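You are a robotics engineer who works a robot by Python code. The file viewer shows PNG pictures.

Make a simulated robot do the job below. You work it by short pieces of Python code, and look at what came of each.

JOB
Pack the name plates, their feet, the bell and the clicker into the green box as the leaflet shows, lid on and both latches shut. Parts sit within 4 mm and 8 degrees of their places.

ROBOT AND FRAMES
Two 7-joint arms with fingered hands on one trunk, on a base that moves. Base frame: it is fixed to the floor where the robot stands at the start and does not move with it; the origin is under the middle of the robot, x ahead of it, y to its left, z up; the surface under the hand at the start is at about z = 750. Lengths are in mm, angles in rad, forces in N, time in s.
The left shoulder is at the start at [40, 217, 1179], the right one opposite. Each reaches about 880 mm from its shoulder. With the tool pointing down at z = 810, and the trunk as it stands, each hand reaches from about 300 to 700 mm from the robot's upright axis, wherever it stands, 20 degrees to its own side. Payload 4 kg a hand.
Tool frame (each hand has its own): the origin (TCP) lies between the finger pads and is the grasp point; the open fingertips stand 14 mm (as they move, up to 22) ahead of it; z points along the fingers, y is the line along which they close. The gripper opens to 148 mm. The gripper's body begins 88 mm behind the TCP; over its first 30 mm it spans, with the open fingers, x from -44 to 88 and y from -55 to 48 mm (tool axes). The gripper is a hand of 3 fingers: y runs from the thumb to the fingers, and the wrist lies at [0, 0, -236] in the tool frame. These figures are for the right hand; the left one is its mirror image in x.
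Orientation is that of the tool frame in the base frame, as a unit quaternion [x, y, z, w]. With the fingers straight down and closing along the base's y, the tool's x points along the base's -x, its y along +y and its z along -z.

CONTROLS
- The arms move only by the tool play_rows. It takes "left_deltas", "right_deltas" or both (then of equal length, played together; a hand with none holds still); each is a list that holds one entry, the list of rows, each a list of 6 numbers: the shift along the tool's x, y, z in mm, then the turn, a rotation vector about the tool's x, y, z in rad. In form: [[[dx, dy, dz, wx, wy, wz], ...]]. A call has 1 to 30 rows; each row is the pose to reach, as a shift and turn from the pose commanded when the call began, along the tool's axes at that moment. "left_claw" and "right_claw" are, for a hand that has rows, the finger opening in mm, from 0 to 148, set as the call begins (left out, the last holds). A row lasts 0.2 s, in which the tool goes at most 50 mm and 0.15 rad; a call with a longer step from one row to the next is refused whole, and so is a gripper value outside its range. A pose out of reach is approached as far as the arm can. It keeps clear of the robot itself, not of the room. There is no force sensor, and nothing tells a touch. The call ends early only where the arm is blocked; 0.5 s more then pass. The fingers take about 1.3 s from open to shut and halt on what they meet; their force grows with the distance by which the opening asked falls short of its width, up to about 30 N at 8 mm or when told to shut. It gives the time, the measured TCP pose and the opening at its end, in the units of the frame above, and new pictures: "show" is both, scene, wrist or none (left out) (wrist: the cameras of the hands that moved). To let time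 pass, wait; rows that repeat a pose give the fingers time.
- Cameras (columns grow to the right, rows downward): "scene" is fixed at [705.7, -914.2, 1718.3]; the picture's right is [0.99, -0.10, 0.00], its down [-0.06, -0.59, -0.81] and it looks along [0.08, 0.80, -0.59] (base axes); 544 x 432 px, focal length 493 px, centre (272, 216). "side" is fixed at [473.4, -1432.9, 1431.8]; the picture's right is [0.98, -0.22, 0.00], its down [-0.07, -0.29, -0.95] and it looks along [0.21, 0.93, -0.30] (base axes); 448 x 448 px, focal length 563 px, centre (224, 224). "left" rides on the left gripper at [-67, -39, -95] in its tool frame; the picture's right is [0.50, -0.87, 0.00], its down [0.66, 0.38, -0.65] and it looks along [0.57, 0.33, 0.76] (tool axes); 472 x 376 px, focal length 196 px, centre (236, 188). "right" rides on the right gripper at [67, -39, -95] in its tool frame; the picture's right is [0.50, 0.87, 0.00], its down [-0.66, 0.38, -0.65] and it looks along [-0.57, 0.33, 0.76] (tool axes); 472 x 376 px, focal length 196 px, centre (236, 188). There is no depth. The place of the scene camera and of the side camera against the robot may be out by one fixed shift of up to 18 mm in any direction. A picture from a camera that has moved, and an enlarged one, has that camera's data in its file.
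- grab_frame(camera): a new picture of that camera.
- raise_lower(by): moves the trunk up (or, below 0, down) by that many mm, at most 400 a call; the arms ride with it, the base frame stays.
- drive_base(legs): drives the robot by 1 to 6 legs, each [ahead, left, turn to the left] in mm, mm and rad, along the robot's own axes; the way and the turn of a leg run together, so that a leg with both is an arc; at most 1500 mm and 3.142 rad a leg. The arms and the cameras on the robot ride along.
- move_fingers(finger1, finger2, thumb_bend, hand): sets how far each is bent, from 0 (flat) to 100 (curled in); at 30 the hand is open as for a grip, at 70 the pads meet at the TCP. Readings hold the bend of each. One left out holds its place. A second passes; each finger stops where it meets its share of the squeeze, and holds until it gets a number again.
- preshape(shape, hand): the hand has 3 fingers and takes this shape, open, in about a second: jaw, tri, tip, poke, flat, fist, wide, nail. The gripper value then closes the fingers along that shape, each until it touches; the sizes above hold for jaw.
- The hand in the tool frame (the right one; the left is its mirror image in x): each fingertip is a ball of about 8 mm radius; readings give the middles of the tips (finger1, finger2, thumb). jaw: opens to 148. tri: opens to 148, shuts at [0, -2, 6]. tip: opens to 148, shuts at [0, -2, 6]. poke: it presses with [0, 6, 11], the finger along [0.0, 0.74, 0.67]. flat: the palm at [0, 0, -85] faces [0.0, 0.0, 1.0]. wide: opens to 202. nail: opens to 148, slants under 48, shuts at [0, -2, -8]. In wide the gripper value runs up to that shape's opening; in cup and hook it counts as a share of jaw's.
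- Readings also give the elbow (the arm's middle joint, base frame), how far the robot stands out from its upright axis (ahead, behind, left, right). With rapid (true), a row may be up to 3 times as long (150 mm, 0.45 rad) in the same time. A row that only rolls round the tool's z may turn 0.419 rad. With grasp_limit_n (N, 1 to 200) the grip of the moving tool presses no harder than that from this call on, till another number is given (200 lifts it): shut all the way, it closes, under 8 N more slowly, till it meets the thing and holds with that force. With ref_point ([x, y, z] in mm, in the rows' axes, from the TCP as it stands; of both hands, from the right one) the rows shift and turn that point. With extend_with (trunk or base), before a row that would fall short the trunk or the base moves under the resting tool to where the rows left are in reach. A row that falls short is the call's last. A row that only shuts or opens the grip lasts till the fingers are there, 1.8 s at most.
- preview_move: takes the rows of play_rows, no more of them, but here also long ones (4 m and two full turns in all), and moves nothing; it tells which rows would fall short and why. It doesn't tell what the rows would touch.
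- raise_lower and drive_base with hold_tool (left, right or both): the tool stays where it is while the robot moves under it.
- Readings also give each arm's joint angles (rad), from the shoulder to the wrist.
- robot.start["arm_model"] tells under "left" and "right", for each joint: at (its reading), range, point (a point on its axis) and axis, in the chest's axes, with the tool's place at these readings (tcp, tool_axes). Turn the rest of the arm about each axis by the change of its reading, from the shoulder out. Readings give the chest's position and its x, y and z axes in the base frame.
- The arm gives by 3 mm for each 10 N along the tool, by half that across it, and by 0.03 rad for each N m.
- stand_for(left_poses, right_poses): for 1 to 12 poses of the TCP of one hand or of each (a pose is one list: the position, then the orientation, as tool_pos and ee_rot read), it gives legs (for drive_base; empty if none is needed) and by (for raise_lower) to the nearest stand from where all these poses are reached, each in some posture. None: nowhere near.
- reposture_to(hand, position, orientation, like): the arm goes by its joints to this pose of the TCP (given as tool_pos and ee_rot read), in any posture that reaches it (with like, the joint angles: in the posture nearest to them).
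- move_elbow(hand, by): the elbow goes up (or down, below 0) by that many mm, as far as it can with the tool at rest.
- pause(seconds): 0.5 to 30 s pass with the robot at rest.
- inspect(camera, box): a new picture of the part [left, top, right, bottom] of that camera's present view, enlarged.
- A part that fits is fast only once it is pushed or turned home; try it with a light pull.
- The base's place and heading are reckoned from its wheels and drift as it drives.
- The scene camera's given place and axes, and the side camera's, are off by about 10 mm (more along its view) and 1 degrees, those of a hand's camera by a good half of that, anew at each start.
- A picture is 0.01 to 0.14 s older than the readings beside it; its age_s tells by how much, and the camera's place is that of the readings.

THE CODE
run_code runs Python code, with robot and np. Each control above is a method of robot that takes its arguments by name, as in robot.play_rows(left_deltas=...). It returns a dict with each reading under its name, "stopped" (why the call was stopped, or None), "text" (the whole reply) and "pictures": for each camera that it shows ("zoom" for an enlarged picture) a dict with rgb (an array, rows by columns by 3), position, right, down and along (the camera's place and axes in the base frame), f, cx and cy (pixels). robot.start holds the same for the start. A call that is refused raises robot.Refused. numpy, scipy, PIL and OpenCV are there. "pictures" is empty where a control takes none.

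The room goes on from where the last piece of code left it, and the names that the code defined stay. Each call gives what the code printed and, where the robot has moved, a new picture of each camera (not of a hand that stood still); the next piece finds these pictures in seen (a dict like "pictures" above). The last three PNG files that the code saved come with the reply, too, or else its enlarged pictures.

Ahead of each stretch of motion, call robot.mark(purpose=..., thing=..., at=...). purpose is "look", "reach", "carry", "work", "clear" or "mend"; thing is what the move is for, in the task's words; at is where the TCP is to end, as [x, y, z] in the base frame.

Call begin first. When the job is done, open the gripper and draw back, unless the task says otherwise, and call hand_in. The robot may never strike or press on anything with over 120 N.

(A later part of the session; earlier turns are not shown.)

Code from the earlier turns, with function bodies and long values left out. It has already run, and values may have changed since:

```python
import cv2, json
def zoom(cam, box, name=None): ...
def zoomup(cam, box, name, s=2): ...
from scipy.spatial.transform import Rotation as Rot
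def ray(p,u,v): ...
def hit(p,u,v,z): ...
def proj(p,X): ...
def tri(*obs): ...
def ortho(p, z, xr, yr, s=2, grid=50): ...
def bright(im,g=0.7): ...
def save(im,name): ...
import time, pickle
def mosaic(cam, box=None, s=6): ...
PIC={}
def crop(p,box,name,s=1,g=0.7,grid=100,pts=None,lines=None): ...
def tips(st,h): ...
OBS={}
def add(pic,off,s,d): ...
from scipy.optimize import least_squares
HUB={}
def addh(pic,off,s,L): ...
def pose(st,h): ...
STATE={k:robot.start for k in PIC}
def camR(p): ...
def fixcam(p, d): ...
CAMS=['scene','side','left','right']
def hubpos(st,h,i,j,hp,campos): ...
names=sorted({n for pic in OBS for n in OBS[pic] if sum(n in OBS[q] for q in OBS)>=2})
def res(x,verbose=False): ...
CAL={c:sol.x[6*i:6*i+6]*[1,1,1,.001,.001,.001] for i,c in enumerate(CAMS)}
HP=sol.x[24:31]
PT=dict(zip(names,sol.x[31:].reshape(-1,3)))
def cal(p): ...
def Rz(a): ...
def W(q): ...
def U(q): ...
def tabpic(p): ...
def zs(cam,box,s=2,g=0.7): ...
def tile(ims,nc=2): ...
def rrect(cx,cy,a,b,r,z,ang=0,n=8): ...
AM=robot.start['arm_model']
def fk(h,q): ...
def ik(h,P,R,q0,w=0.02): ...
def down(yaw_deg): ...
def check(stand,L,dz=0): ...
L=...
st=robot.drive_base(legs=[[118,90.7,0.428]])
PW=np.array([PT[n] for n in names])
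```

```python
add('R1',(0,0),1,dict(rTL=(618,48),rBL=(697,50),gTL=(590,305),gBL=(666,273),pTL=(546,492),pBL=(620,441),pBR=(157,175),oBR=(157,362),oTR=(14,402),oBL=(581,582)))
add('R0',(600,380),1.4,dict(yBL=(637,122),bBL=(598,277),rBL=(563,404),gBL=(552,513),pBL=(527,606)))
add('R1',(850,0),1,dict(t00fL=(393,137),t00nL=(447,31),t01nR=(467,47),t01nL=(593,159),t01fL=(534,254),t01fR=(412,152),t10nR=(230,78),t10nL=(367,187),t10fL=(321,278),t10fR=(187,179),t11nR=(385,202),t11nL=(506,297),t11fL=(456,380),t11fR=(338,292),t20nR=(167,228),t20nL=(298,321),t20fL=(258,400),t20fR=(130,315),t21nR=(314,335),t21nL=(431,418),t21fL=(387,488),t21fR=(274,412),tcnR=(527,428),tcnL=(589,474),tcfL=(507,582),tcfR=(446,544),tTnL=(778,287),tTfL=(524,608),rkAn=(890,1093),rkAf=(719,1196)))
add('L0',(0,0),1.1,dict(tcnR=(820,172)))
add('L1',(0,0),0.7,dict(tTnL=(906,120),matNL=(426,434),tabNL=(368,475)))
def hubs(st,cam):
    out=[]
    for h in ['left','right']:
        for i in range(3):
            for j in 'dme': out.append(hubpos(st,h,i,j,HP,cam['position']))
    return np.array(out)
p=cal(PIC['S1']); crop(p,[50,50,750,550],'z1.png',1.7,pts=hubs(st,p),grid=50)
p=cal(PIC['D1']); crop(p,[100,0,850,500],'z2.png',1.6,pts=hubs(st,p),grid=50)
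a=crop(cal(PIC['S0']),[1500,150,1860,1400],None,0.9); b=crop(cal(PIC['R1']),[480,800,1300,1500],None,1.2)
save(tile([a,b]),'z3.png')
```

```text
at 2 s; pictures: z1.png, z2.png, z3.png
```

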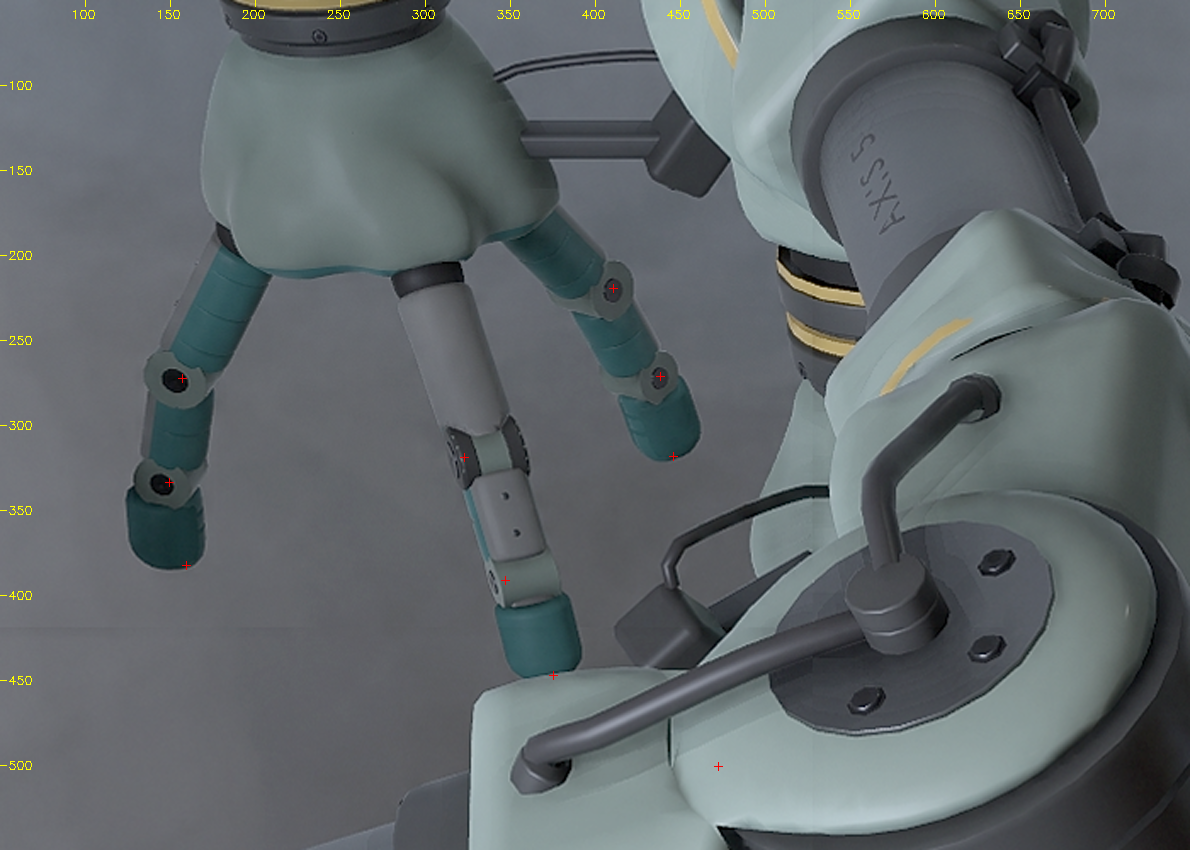

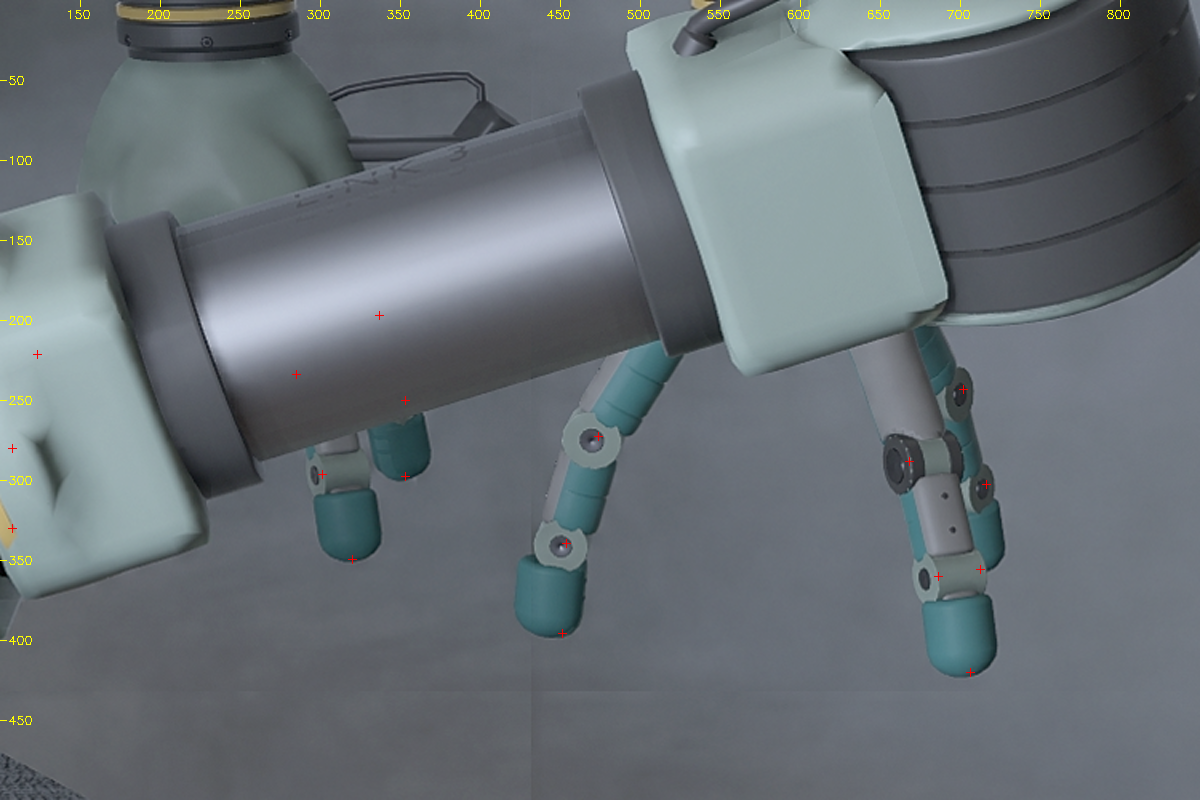

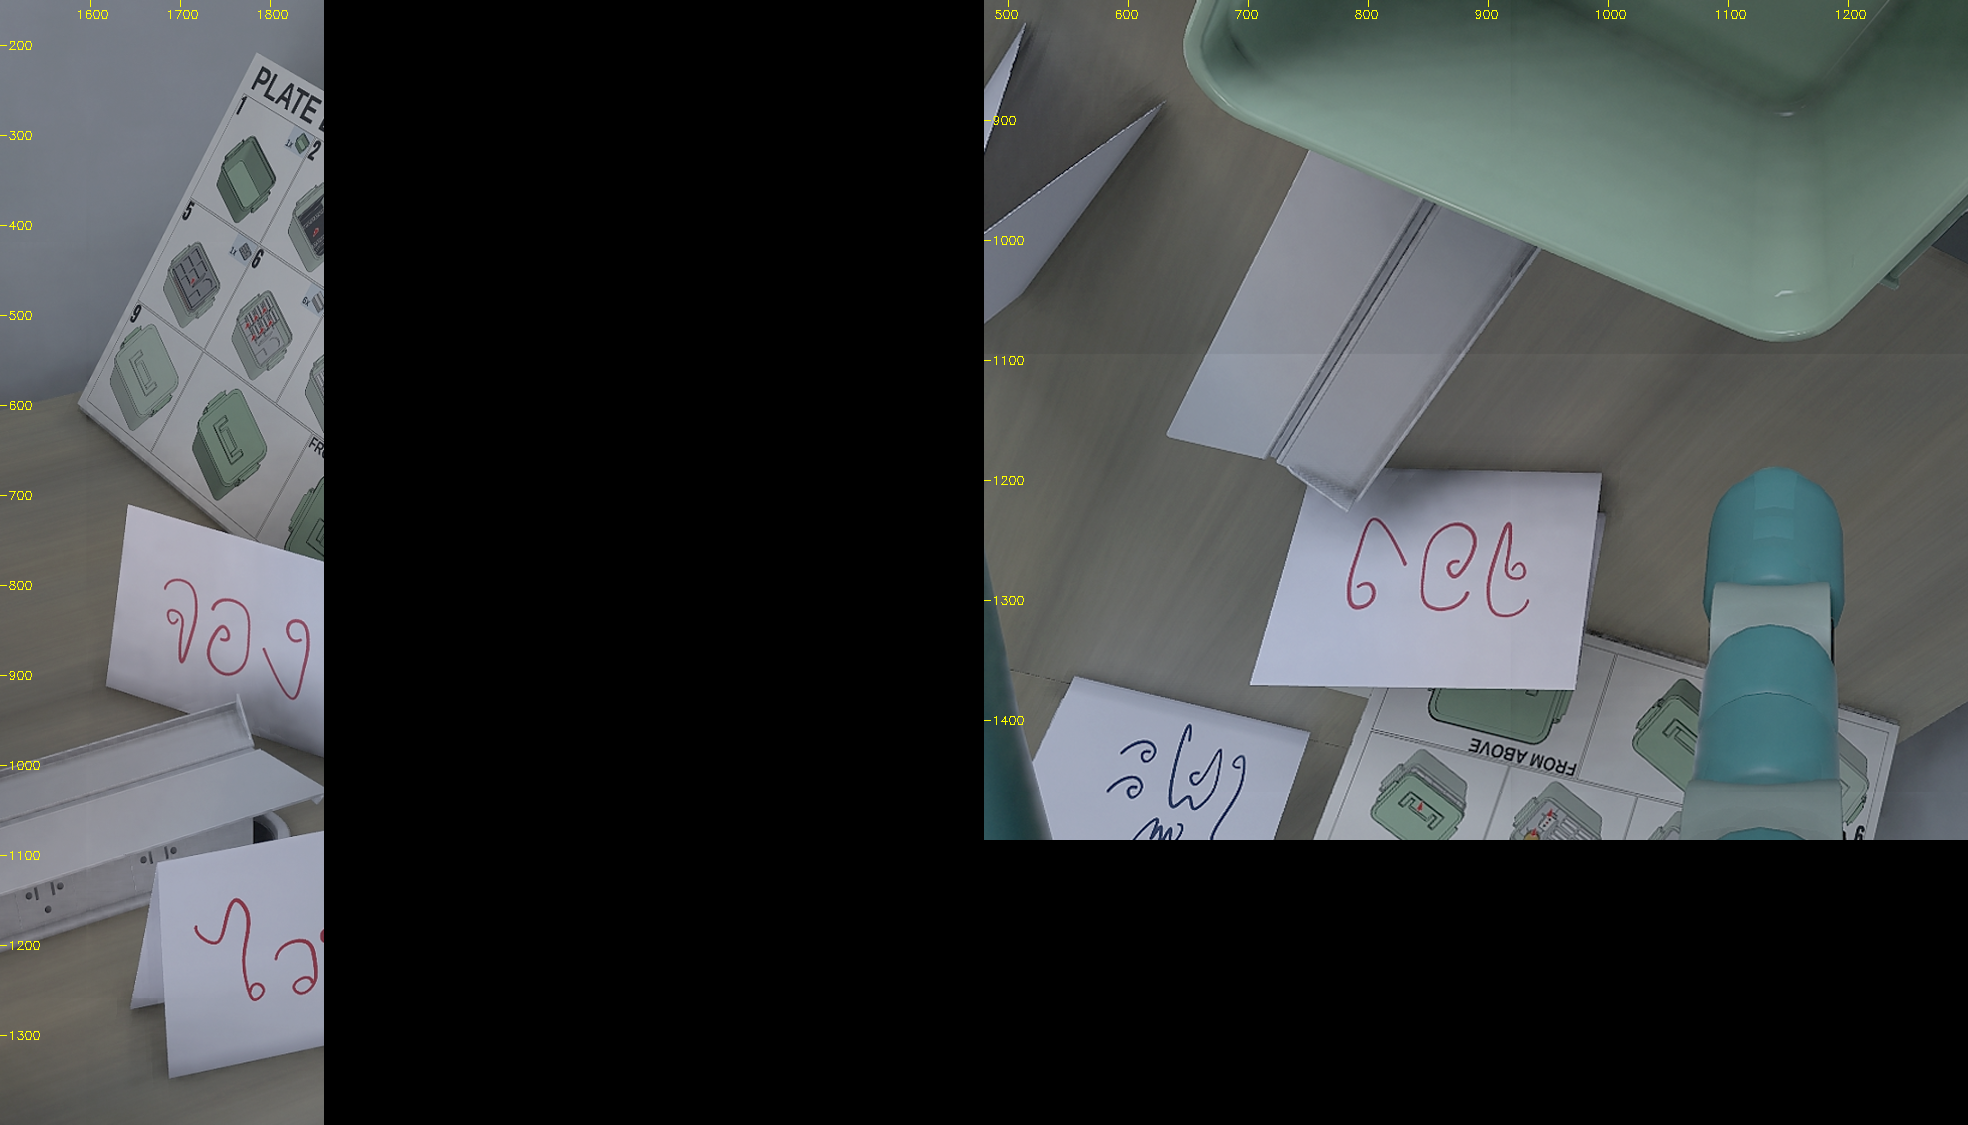

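```python
addh('S1',(50,50),1.7,[('left',1,'m',175,380),('left',1,'d',162,484),('left',0,'m',612,290),('left',0,'d',658,378),('left',2,'d',493,583)])
addh('D1',(100,0),1.6,[('right',0,'m',592,440),('right',0,'d',560,546),('right',2,'d',924,578),('right',2,'t',896,464),('right',1,'m',960,393),('right',1,'d',982,488),('left',2,'d',315,475),
     ('right',0,'e',552,637),('right',2,'e',962,676),('left',2,'e',349,561),('left',0,'e',402,480)])
add('S0',(1500,150),0.9,dict(c1TL=(128,505),c1BL=(106,686),c2BLr=(130,1008),c2BLf=(169,1078),lfBL=(77,404)))
add('R1',(480,800),1.2,dict(c1TL=(1575-984,689),c1BL=(1602-984,473),c1TR=(1250-984,685),c2BLr=(1165-984,100),c2BLf=(1025-984,21),lfBL=(1899-984,726)))
add('R0',(0,0),0.6,dict(c1TL=(752,721),c1BL=(732,645),c1TR=(652,735),c2BLr=(592,585)))
def subpix(pic,uv,win=5,mx=3.0):
    g=PIC[pic]['rgb']; x,y=int(uv[0]),int(uv[1]); R=25
    if x<R or y<R or x>g.shape[1]-R or y>g.shape[0]-R: return uv
    sub=g[y-R:y+R,x-R:x+R].astype(np.float32)
    sub=cv2.GaussianBlur(sub,(0,0),0.8)
    gx=cv2.Sobel(sub,cv2.CV_32F,1,0); gy=cv2.Sobel(sub,cv2.CV_32F,0,1)
    Y,X=np.mgrid[0:2*R,0:2*R]+0.5; c=np.array(uv)-[x-R,y-R]
    for it in range(6):
        d2=(X-c[0])**2+(Y-c[1])**2; w=np.exp(-d2/(2*win**2))*(d2>4)
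        a=(gx*gx).sum(2)*w;b=(gx*gy).sum(2)*w;d=(gy*gy).sum(2)*w
        A=np.array([[a.sum(),b.sum()],[b.sum(),d.sum()]]); c=np.linalg.solve(A+1e-6*np.eye(2),[(a*X+b*Y).sum(),(b*X+d*Y).sum()])
    n=c+[x-R,y-R]
    return tuple(n) if np.linalg.norm(n-uv)<mx else uv
EPOCH={k:(0 if STATE[k] is robot.start else 1) for k in STATE}
HP=np.r_[HP]
def BA(verbose=True,skip=()):
    global CAL,HP,PT,names,E0,NOISE
    names=sorted({n for pic in OBS for n in OBS[pic] if sum(n in OBS[q] for q in OBS)>=2})
    X0=np.array([PT[n] if n in PT else tri(*[(cal(PIC[q]),*OBS[q][n]) for q in OBS if n in OBS[q]])[0] for n in names])
    pics=sorted(set(OBS)|set(HUB))
    keys=sorted({(STATE[q]['t'],h) for q in pics for h in ['left','right'] if PIC[q]['cam']==h or any(x[0]==h for x in HUB.get(q,[]))})
    nk=len(keys); o1=34; o2=o1+6*nk
    idx={q:[i for i,n in enumerate(names) if n in OBS.get(q,{})] for q in pics}
    uvs={q:np.array([OBS[q][names[i]] for i in idx[q]]) for q in pics}
    sg={q:np.array([3. if names[i].startswith(('rkA','rkB','knob')) else 1. for i in idx[q]]) for q in pics}
    def corr(q,h,x):
        # rigid correction (R,t) of hand h's reported pose
        k=keys.index((STATE[q]['t'],h)); n=x[o1+6*k:o1+6*k+6]; P=np.array(STATE[q][h+'_tool_pos'])
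        R=Rot.from_rotvec(n[3:]*.001).as_matrix(); t=P+n[:3]-R@P
        if EPOCH[q]==0:
            R0=Rz(x[33]*.001); R=R0@R; t=R0@t+[x[31],x[32],0]
        return R,t
    def res(x,verbose=False):
        D={c:x[6*i:6*i+6]*[1,1,1,.001,.001,.001] for i,c in enumerate(CAMS)}; hp=x[24:31]; X=x[o2:].reshape(-1,3); r=[]
        for q in pics:
            cam=PIC[q]['cam']; p=fixcam(PIC[q],D[cam])
            if cam in('left','right'):
                R,t=corr(q,cam,x); p['position']=R@p['position']+t
                for k in('right','down','along'): p[k]=R@p[k]
            if idx[q]:
                e=proj(p,X[idx[q]])-uvs[q]; r.append((e/sg[q][:,None]).ravel())
                if verbose: print(q,len(e),round(float(np.sqrt((e**2).mean())),2),[(names[i],ee.round(1).tolist()) for i,ee in zip(idx[q],e) if np.abs(ee).max()>2.5])
            out=[]
            for h,i,j,u,v in HUB.get(q,[]):
                R,t=corr(q,h,x)
                Xh=R@hubpos(STATE[q],h,i,j,hp,p['position'])+t; e=proj(p,Xh)[0]-[u,v]
                dist=np.linalg.norm(Xh-p['position']); sig=np.hypot(1,(1.0 if j=='e' else 0.3)*p['f']/dist)
                r.append(e/sig); out.append(f'{h[0]}{i}{j}{(e*dist/p["f"]).round(1)}')
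            if verbose and out: print('   ',q,' '.join(out))
        for i,c in enumerate(CAMS): r.append(x[6*i:6*i+6]/([20,20,20,17,17,17] if i<2 else [6,6,6,10,10,10]))
        r.append(x[31:34]/[5,5,10]); r.append((x[o1:o2].reshape(-1,6)/[.5,.5,.5,2,2,2]).ravel())
        return np.concatenate(r)
    x0=np.r_[np.concatenate([CAL[c]*[1,1,1,1000,1000,1000] for c in CAMS]),HP,0,0,0,np.zeros(6*nk),X0.ravel()]
    sol=least_squares(res,x0,loss='soft_l1',max_nfev=25)
    if verbose: res(sol.x,True)
    x=sol.x
    try: sd=np.sqrt(np.diag(np.linalg.inv(sol.jac.T@sol.jac)))
    except Exception: sd=0*x
    print('cal',x[:24].reshape(4,6),'\nsd',sd[:24].reshape(4,6),'\nhp',x[24:31],'epoch0',x[31:34]); print(keys,'\n',x[o1:o2].reshape(-1,6))
    CAL={c:x[6*i:6*i+6]*[1,1,1,.001,.001,.001] for i,c in enumerate(CAMS)}; HP=x[24:31]; E0=x[31:34]
    NOISE={k:x[o1+6*i:o1+6*i+6] for i,k in enumerate(keys)}
    PT=dict(zip(names,x[o2:].reshape(-1,3)))
for q in OBS:
    for n in OBS[q]:
        if n[0] in 'tcml' or n.startswith('lf'): OBS[q][n]=subpix(q,np.array(OBS[q][n]))
t0=time.time(); BA(); print(time.time()-t0)
for n in names: print(n,U(PT[n]),end='; ')
```

```text
D0 41 0.77 [('t10nR', [-0.6, 3.6])]
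    D0 r0m[ 0.2 -0.1] r0d[-0.1 -0. ] r1m[-0.4 -0.1] r1d[0.3 0. ] l0d[ 0.  -0.1] r0e[ 1.4 -0.2] r2e[0.8 0.1] r1e[-0.5 -0.4] l0e[-0.6  0.2] l2e[ 0.7 -0.1] l1e[ 2.3 -0. ]
    D1 r0m[ 0.  -0.1] r0d[-0.2 -0.1] r2d[0.2 0.4] r2t[-0.2  0.3] r1m[-0.1  0.1] r1d[ 0.1 -0.1] l2d[-0.5  0.1] r0e[ 0.9 -0.1] r2e[-0.4  0.5] l2e[-0.2  0.2] l0e[-0.5 -0.3]
L0 18 0.55 []
    L0 l2d[-0.9  0.3] l2t[0.4 0.1] l0d[-0.1 -0.1] l0m[ 0.1 -0.1]
L1 3 0.24 []
R0 46 0.7 []
    R0 r2d[0.4 0.2] r2t[-0.9  0. ] r0d[ 0.2 -0. ] r0m[-0.2 -0.1]
R1 45 0.61 [('tTfL', [2.8, 0.5])]
S0 56 0.74 [('t00nL', [-1.8, -4.3])]
    S0 l0m[-0.4  0.2] l0d[0.  0.2] r1m[0.  0.4] r1d[ 0.3 -0.2] r0m[0. 0.] r0d[-0.5 -0.2]
    S1 l1m[0.4 0. ] l1d[ 0.  -0.1] l0m[-0.2  0.3] l0d[ 0.1 -0. ] l2d[ 0.1 -0.1]
cal [[ 11.9  -3.3  14.1  -5.9  13.1   2.5]
 [ 12.1  -4.4   6.2   1.1 -11.4   2.8]
 [  2.2  -6.5  -0.   -4.7  -2.    3.2]
 [  5.5   0.7  -1.2  -3.8  13.6  -1.9]] 
sd [[2.8 2.  3.9 1.5 2.1 1.7]
 [3.3 2.4 5.1 1.5 2.  1.9]
 [0.4 0.4 0.5 2.3 2.7 1.8]
 [0.4 0.4 0.6 1.8 2.3 1.6]] 
hp [ 77.9 -15.5   7.7  65.9 -47.3   8.7   9. ] epoch0 [ 1.9 -0.3  5.1]
[(0.0, 'left'), (0.0, 'right'), (1.8, 'left'), (1.8, 'right')] 
 [[ 0.2 -0.2  0.4 -0.9  0.1  0.4]
 [-0.2  0.2 -0.2 -0.8 -1.1  0.6]
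 [ 0.1  0.1  0.   1.3  0.2  1.4]
 [-0.2 -0.1 -0.1 -0.7  0.1 -1. ]]
49.925671339035034
bBR [ 514.5 -317.8  770. ]; bTL [ 514.4 -169.5  828.1]; bTR [ 514.7 -317.5  829. ]; c1BL [1104.6  196.3  753.2]; c1TL [1123.1  207.2  880.5]; c1TR [1226.4   55.1  875.2]; c2BLf [ 938.1 -167.9  753.4]; c2BLr [ 948.8 -106.7  753.6]; gBL [ 643.8 -161.8  771.9]; gBR [ 645.7 -310.   770. ]; gTL [ 645.6 -162.5  828.7]; gTR [ 645.3 -310.1  829.5]; knob [ 676.7 -381.6  795.5]; lfBL [1284.8  560.   759. ]; matNL [406.9 509.2 761.1]; oBR [ 776.5 -310.   770. ]; oTL [ 776.6 -161.6  828.2]; oTR [ 776.4 -310.2  829.1]; pBL [ 708.6 -161.6  772.6]; pBR [ 710.9 -309.9  769.7]; pTL [ 711.1 -162.5  828.7]; pTR [ 711.2 -309.5  829.2]; rBL [ 579.5 -169.9  770.8]; rBR [ 580.  -318.2  770.2]; rTL [ 580.2 -169.9  828.4]; rTR [ 580.1 -317.6  828.8]; rkAf [804.4 458.  829.4]; rkAn [682.7 463.8 829.1]; rkBn [674.5 300.8 830.6]; t00fL [501.1 -15.7 770. ]; t00fR [502.1 -68.3 770.7]; t00nL [470.9 -16.7 771.8]; t00nR [472.8 -69.  771.1]; t01fL [499.3  43.7 770.7]; t01fR [501.   -8.2 772. ]; t01nL [469.1  42.8 771.2]; t01nR [470.8  -9.3 770.4]; t10fL [546.5 -14.4 771.1]; t10fR [548.6 -66.6 771.9]; t10nL [516.8 -15.6 771.6]; t10nR [518.5 -67.8 771.6]; t11fL [545.3  45.8 770. ]; t11fR [546.7  -6.7 769.9]; t11nL [514.7  44.1 771.7]; t11nR [516.6  -7.9 770. ]; t20fL [591.9 -13.1 771.6]; t20fR [594.2 -65.  771.3]; t20nL [562.5 -14.1 771.1]; t20nR [564.2 -66.2 770.7]; t21fL [590.5  46.6 770.6]; t21fR [592.2  -5.5 772. ]; t21nL [560.4  45.8 771.4]; t21nR [562.3  -6.6 771.6]; tTfL [597.2 127.1 770.7]; tTnL [457.9 122.7 770.8]; tabNL [392.2 590.1 752.7]; tcfL [593.6 111.8 771.2]; tcfR [594.8  80.6 770.1]; tcnL [541.6 110.9 771.3]; tcnR [542.5  78.3 772.5]; yBR [ 448.6 -317.8  770.1]; yTL [ 448.9 -169.2  828.1]; yTR [ 449.2 -318.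   829.1];
at 2 s; pictures: none, as the robot has not moved
```

```python
def G(q):
    # calibrated picture in table frame
    cam=PIC[q]['cam']; p=cal(PIC[q])
    if cam in('left','right'):
        n=NOISE.get((STATE[q]['t'],cam),np.zeros(6)); P=np.array(STATE[q][cam+'_tool_pos'])
        R=Rot.from_rotvec(n[3:]*.001).as_matrix(); t=P+n[:3]-R@P
        if EPOCH.get(q,1)==0:
            R0=Rz(E0[2]*.001); R=R0@R; t=R0@t+[E0[0],E0[1],0]
        p['position']=R@p['position']+t
        for k in('right','down','along'): p[k]=R@p[k]
    return tabpic(p)
def around(p,P,m=40):
    uv=proj(p,np.vstack([l[0] if isinstance(l,tuple) else l for l in P]) if isinstance(P,list) else P); H,Wd=p['rgb'].shape[:2]
    return [max(0,uv[:,0].min()-m),max(0,uv[:,1].min()-m),min(Wd,uv[:,0].max()+m),min(H,uv[:,1].max()+m)]
def show(q,L,name=None,size=700,m=30,g=0.7,pts=None,draw=True,grid=50):
    p=G(q) if isinstance(q,str) else q
    b=around(p,L,m); s=size/max(b[2]-b[0],b[3]-b[1])
    return crop(p,b,name,s,g,grid,pts,L if draw else None)
from scipy.ndimage import map_coordinates, gaussian_filter
def edgefit(model,x0,pics,search=(8,5,3),step=6,prior=None,verbose=True,minmag=2.0):
    # model(x,q) -> list of polylines (N,3) expected as edges in picture q
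    x=np.array(x0,float); GG={q:G(q) for q in pics}
    IM={q:gaussian_filter(bright(PIC[q]['rgb']).astype(np.float32),(1,1,0)) for q in pics}
    def samples(x,q,ns=None):
        A=[];B=[]
        for L in model(x,q):
            L=np.asarray(L,float); A.append(L[:-1]); B.append(L[1:])
        return np.vstack(A),np.vstack(B)
    for sr in search:
        data={}
        for q in pics:
            A,B=samples(x,q); a=proj(GG[q],A); b=proj(GG[q],B); I=[];T=[]
            for i in range(len(A)):
                n=max(1,min(60,int(np.linalg.norm(b[i]-a[i])/step)))
                I+= [i]*n; T+=list((np.arange(n)+.5)/n)
            I=np.array(I);T=np.array(T)[:,None]
            uv=proj(GG[q],A[I]*(1-T)+B[I]*T); d=(b-a)[I]; d/=np.linalg.norm(d,axis=1)[:,None]+1e-9; nr=np.stack([-d[:,1],d[:,0]],1)
            ss=np.arange(-sr-1,sr+1.01,0.5); prof=0
            for off in(-2,0,2):
                xy=uv[:,None]+nr[:,None]*ss[None,:,None]+d[:,None]*off-0.5
                prof=prof+np.stack([map_coordinates(IM[q][...,c],[xy[...,1],xy[...,0]],order=1,mode='nearest') for c in range(3)],-1)/3
            gr=np.linalg.norm(prof[:,2:]-prof[:,:-2],axis=2); k=(gr*np.exp(-(ss[1:-1]/(1.5*sr))**2)).argmax(1); k=np.clip(k,1,gr.shape[1]-2); ar=np.arange(len(k))
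            g0,g1,g2=gr[ar,k-1],gr[ar,k],gr[ar,k+1]; dl=np.clip(0.5*(g0-g2)/(g0-2*g1+g2-1e-9),-1,1)
            s=ss[1:-1][k]+0.5*dl; H,Wd=IM[q].shape[:2]
            ok=(g1>minmag)&(np.abs(s)<sr)&(uv[:,0]>3)&(uv[:,1]>3)&(uv[:,0]<Wd-3)&(uv[:,1]<H-3)
            data[q]=(I[ok],T[ok],(uv+nr*s[:,None])[ok],nr[ok],len(ok))
        def f(x,per=False):
            r=[]
            for q in pics:
                I,T,t,nr,_=data[q]; A,B=samples(x,q)
                r.append(((proj(GG[q],A[I]*(1-T)+B[I]*T)-t)*nr).sum(1) if len(I) else np.zeros(0))
            if per: return r
            if prior is not None: r.append((x-np.array(x0))/np.array(prior))
            return np.concatenate(r)
        sol=least_squares(f,x,loss='cauchy',f_scale=1.0); x=sol.x
    if verbose: print('fit',np.array2string(x,precision=2),[(q,len(r),data[q][4],round(float(np.median(np.abs(r))),2) if len(r) else None) for q,r in zip(pics,f(x,True))])
    return x
def place(L,u,v,z,a): return [np.asarray(l,float)@Rz(np.radians(a)).T+[u,v,z] for l in L]
BOX=[720.5,36,883,0]
def boxlines(b,hu=91,hv=122): return place([rrect(0,0,hu,hv,28,0),rrect(0,0,hu-4,hv-4,24,0),rrect(0,0,hu,hv,28,-13)],*b)
L=boxlines(BOX)
save(tile([show(q,L,size=750) for q in ['S0','D0','R1','R0']]),'z1.png')
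def cuboid(u0,u1,v0,v1,z0,z1):
    r=lambda z:np.array([[u0,v0,z],[u1,v0,z],[u1,v1,z],[u0,v1,z],[u0,v0,z]],float)
    return [r(z0),r(z1)]+[np.array([[a,b,z0],[a,b,z1]],float) for a in(u0,u1) for b in(v0,v1)]
def racklines(r):
    L=cuboid(-62,62,78,82,3,68)+cuboid(-62,62,-82,-78,3,68)
    L.append(np.array([[-71,-88,3],[-71,88,3],[-57,102,3],[57,102,3],[71,88,3],[71,-88,3],[57,-102,3],[-57,-102,3],[-71,-88,3]],float))
    for k in range(6): L.append(cuboid(-58+20*k,-42+20*k,-38,38,3,3)[0])
    return place(L,*r)
RACK=[741,379,761,-2.4]
L=racklines(RACK)
save(tile([show(q,L,size=750,g=0.5) for q in ['S0','D0','R1','L0']]),'z2.png')
```

```text
at 2 s; pictures: z1.png, z2.png
```

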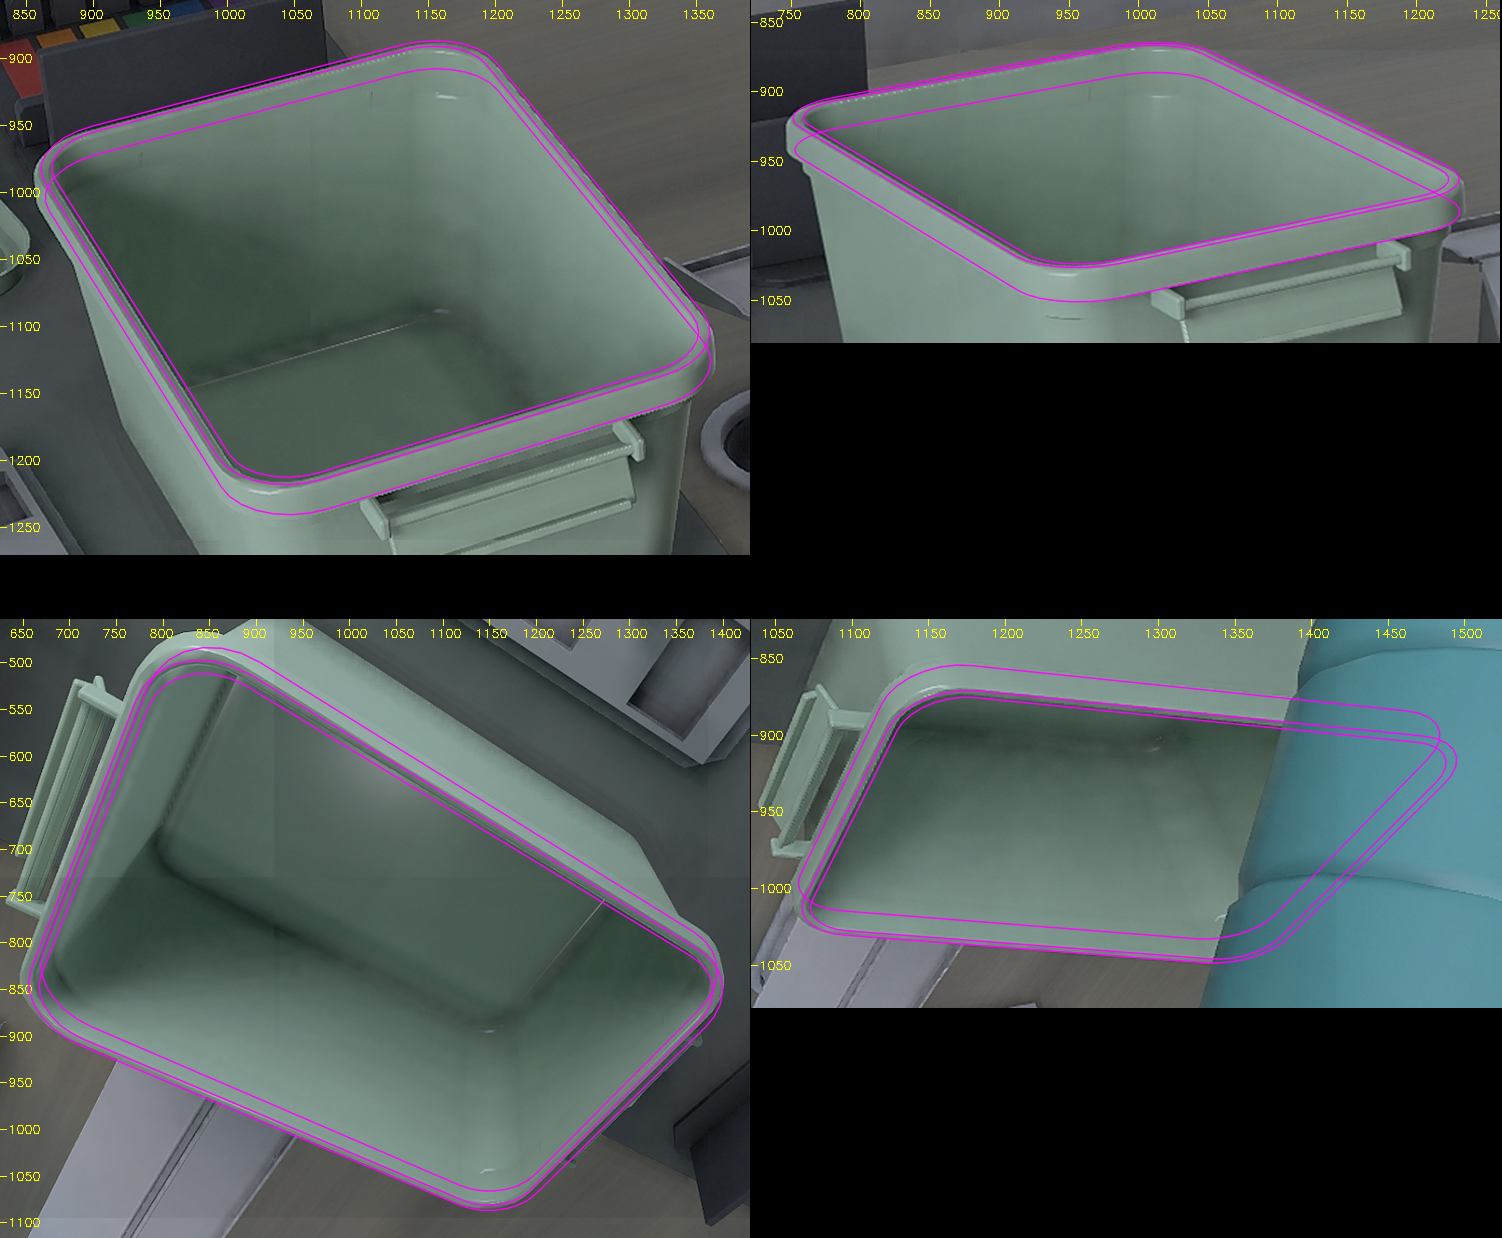

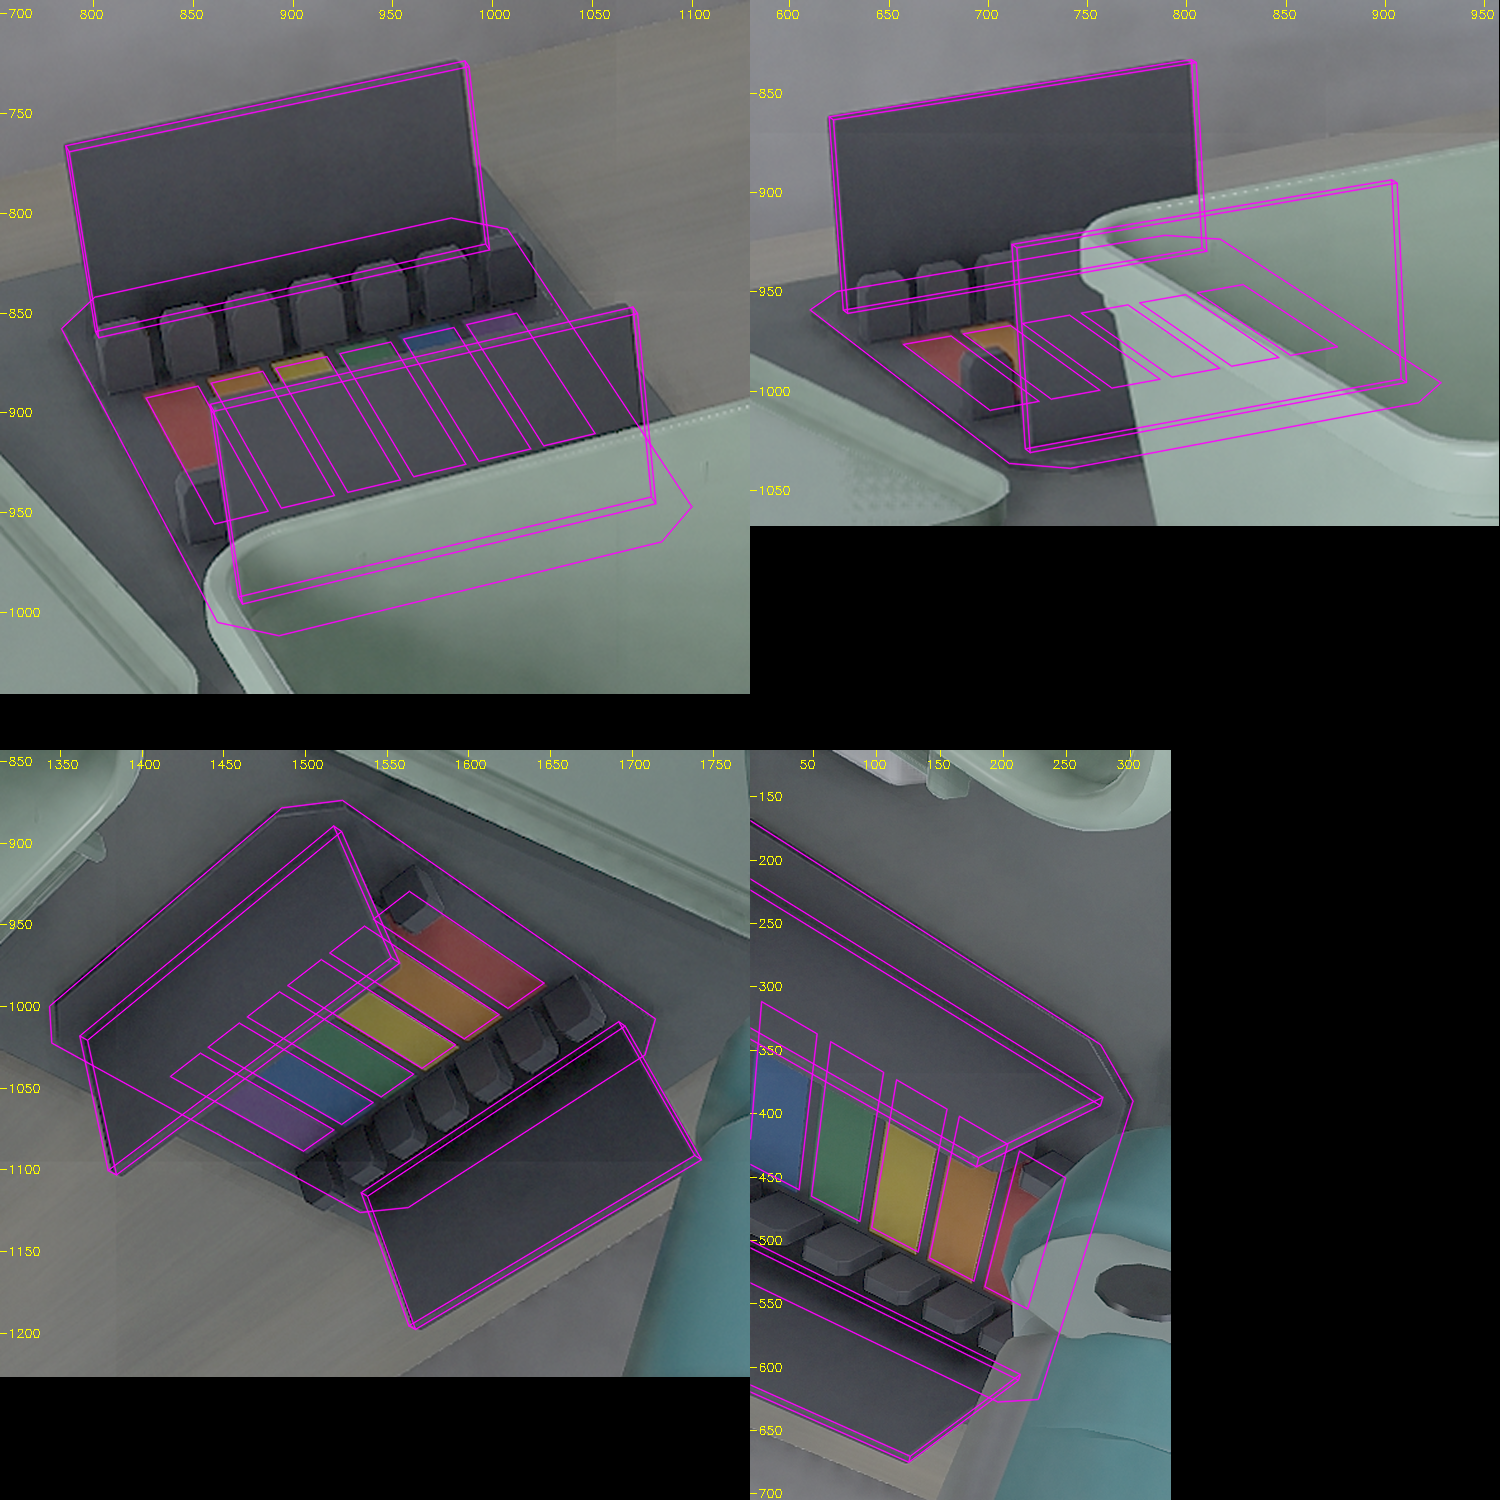

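```python
CP={}
def campos(q):
    if q not in CP: CP[q]=G(q)['position']
    return CP[q]
def ring_segs(q,x,hu,hv,r,z,facing,ref):
    P=place([rrect(0,0,hu,hv,r,z,n=5)],*x[:4])[0]; P0=place([rrect(0,0,91,122,28,0,n=5)],*ref[:4])[0]; out=[]
    for i in range(len(P)-1):
        d=P0[i+1]-P0[i]; n=np.array([d[1],-d[0],0]); f=n@(campos(q)-P0[i])>0
        if f==facing: out.append(P[i:i+2])
    return out
def boxmodel(x,q):
    hu,hv,w,sk,r=x[4:9]
    return ring_segs(q,x,hu-.6,hv-.6,r,-.6,False,BOX)+ring_segs(q,x,hu-w,hv-w,r-w,-.6,True,BOX)+ring_segs(q,x,hu,hv,r,-sk,True,BOX)
xb=edgefit(boxmodel,BOX+[92,123,5,13,28],['S0','D0','R1','R0','L0'])
def rackmodel(x,q):
    hw,a,t,h,p,sw,sl=x[4:11]
    L=[]
    top=lambda v:np.array([[-hw,v,h],[hw,v,h]])
    L+=[top(a+t),np.array([[-hw,a+t/2,h],[-hw,a+t/2,30]]),np.array([[hw,a+t/2,h],[hw,a+t/2,30]]),top(-a),np.array([[-hw,-a-t/2,h],[-hw,-a-t/2,30]]),np.array([[hw,-a-t/2,h],[hw,-a-t/2,30]])]
    lo={'S0':25,'D0':20,'R1':0,'L0':-10}[q]
    for k in range(6 if q!='D0' else 1):
        c=(k-2.5)*p; L.append(np.array([[c-sw,lo,3],[c-sw,sl,3],[c+sw,sl,3],[c+sw,lo,3]]))
    return place(L,*x[:4])
xr=edgefit(rackmodel,RACK+[62,78,4,68,20,8,38],['S0','D0','R1','L0'],search=(5,3,3),step=3,prior=[5,5,3,3,3,3,1,3,1,1,3])
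a=bright(ortho(G('L1'),772,(400,680),(170,540),2.4,20)); b=bright(ortho(G('L0'),772,(400,680),(170,540),2.4,20))
save(tile([a,b],1),'z1.png')
a=bright(ortho(G('S0'),772,(400,680),(170,540),2.4,20)); b=bright(ortho(G('D0'),772,(400,680),(170,540),2.4,20))
save(tile([a,b],1),'z2.png')
```

```text
fit [718.54  32.89 883.69  -0.05  92.57 122.91   6.21  11.72  26.09] [('S0', 304, 308, 0.21), ('D0', 244, 245, 0.52), ('R1', 347, 353, 0.43), ('R0', 166, 240, 0.29), ('L0', 67, 787, 0.15)]
fit [740.15 379.5  763.66  -2.26  62.04  76.72   5.67  65.97  19.89   7.97  36.78] [('S0', 273, 273, 0.3), ('D0', 161, 206, 0.5), ('R1', 405, 409, 0.27), ('L0', 343, 583, 0.23)]
at 2 s; pictures: z1.png, z2.png
```

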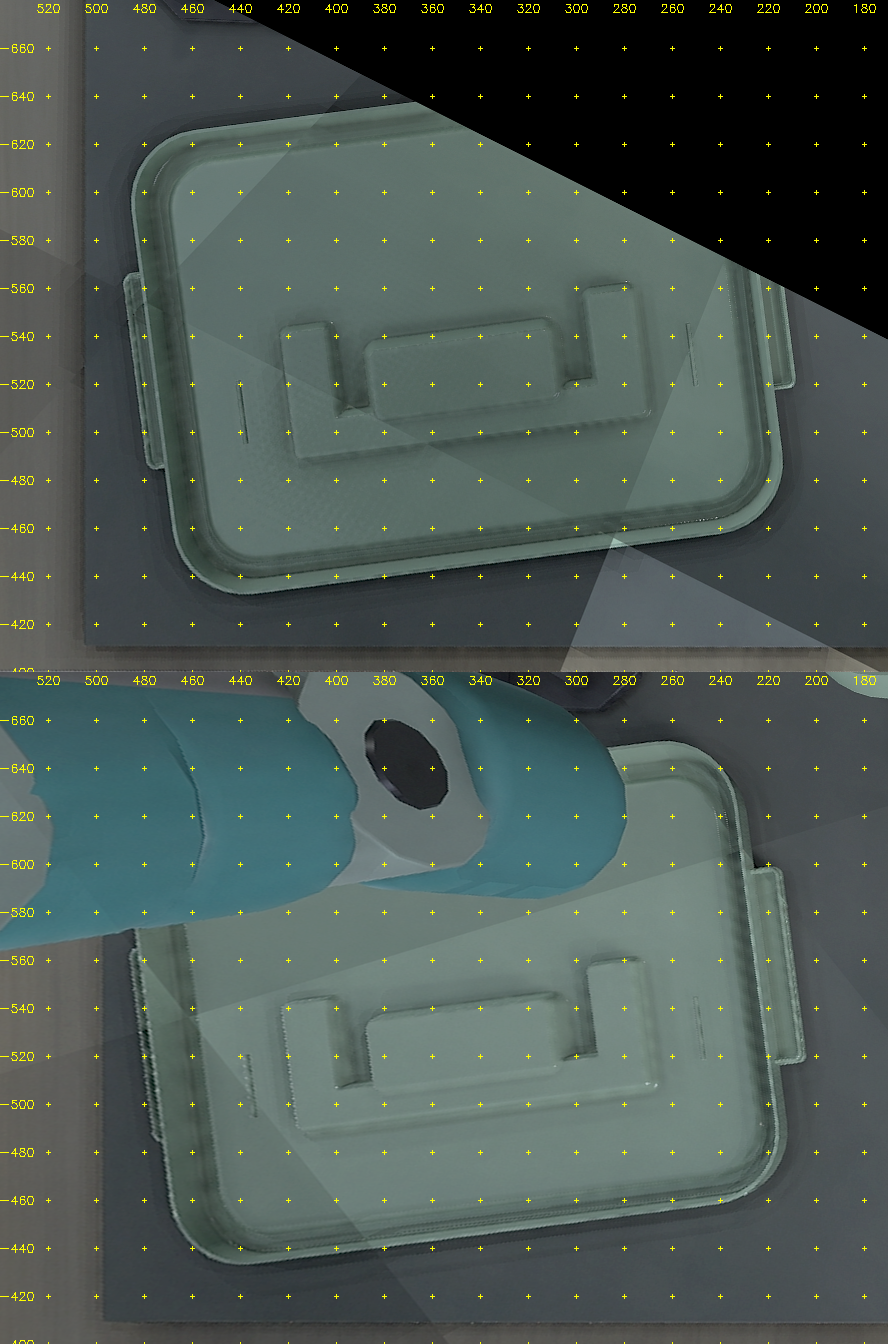

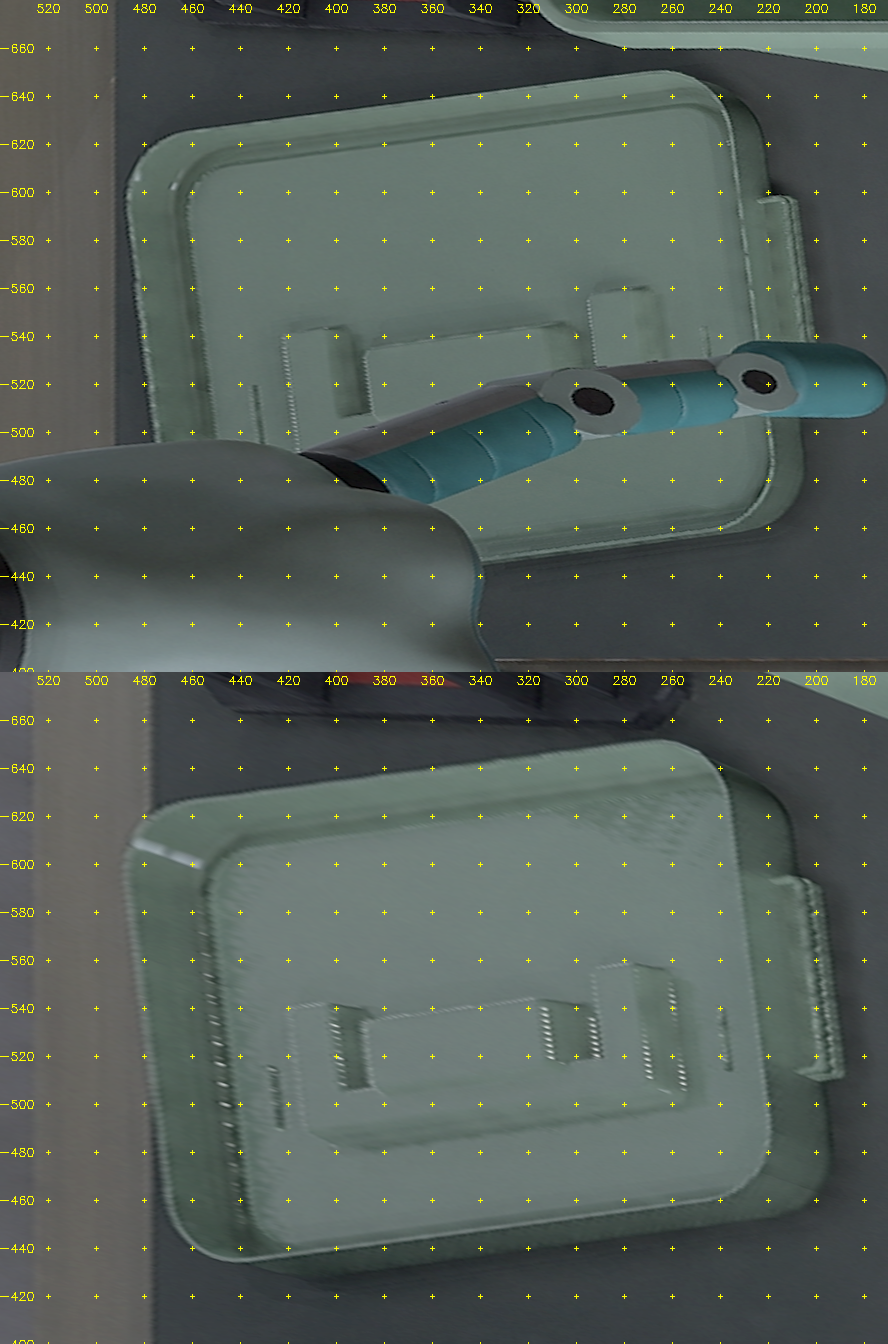

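```python
save(tile([zs('scene',[300,255,420,350],1.6),zs('side',[260,255,370,325],2)]),'z1.png')
save(tile([zs('side',[40,222,120,268],2),zs('scene',[84,168,168,232],1.6)]),'z2.png')
pl=mosaic('scene',[280,60,390,180],8)
src=np.float32([[(317.5-280)*8,(65.2-60)*8],[(381.3-280)*8,(101.7-60)*8],[(341-280)*8,(172.5-60)*8],[(284.5-280)*8,(130-60)*8]])
Hm=cv2.getPerspectiveTransform(src,np.float32([[0,0],[1300,0],[1300,1300],[0,1300]]))
save(bright(cv2.warpPerspective(pl['rgb'],Hm,(1350,1300),flags=cv2.INTER_CUBIC),0.6),'z3.png')
```

```text
at 2 s; pictures: z1.png, z2.png, z3.png
```

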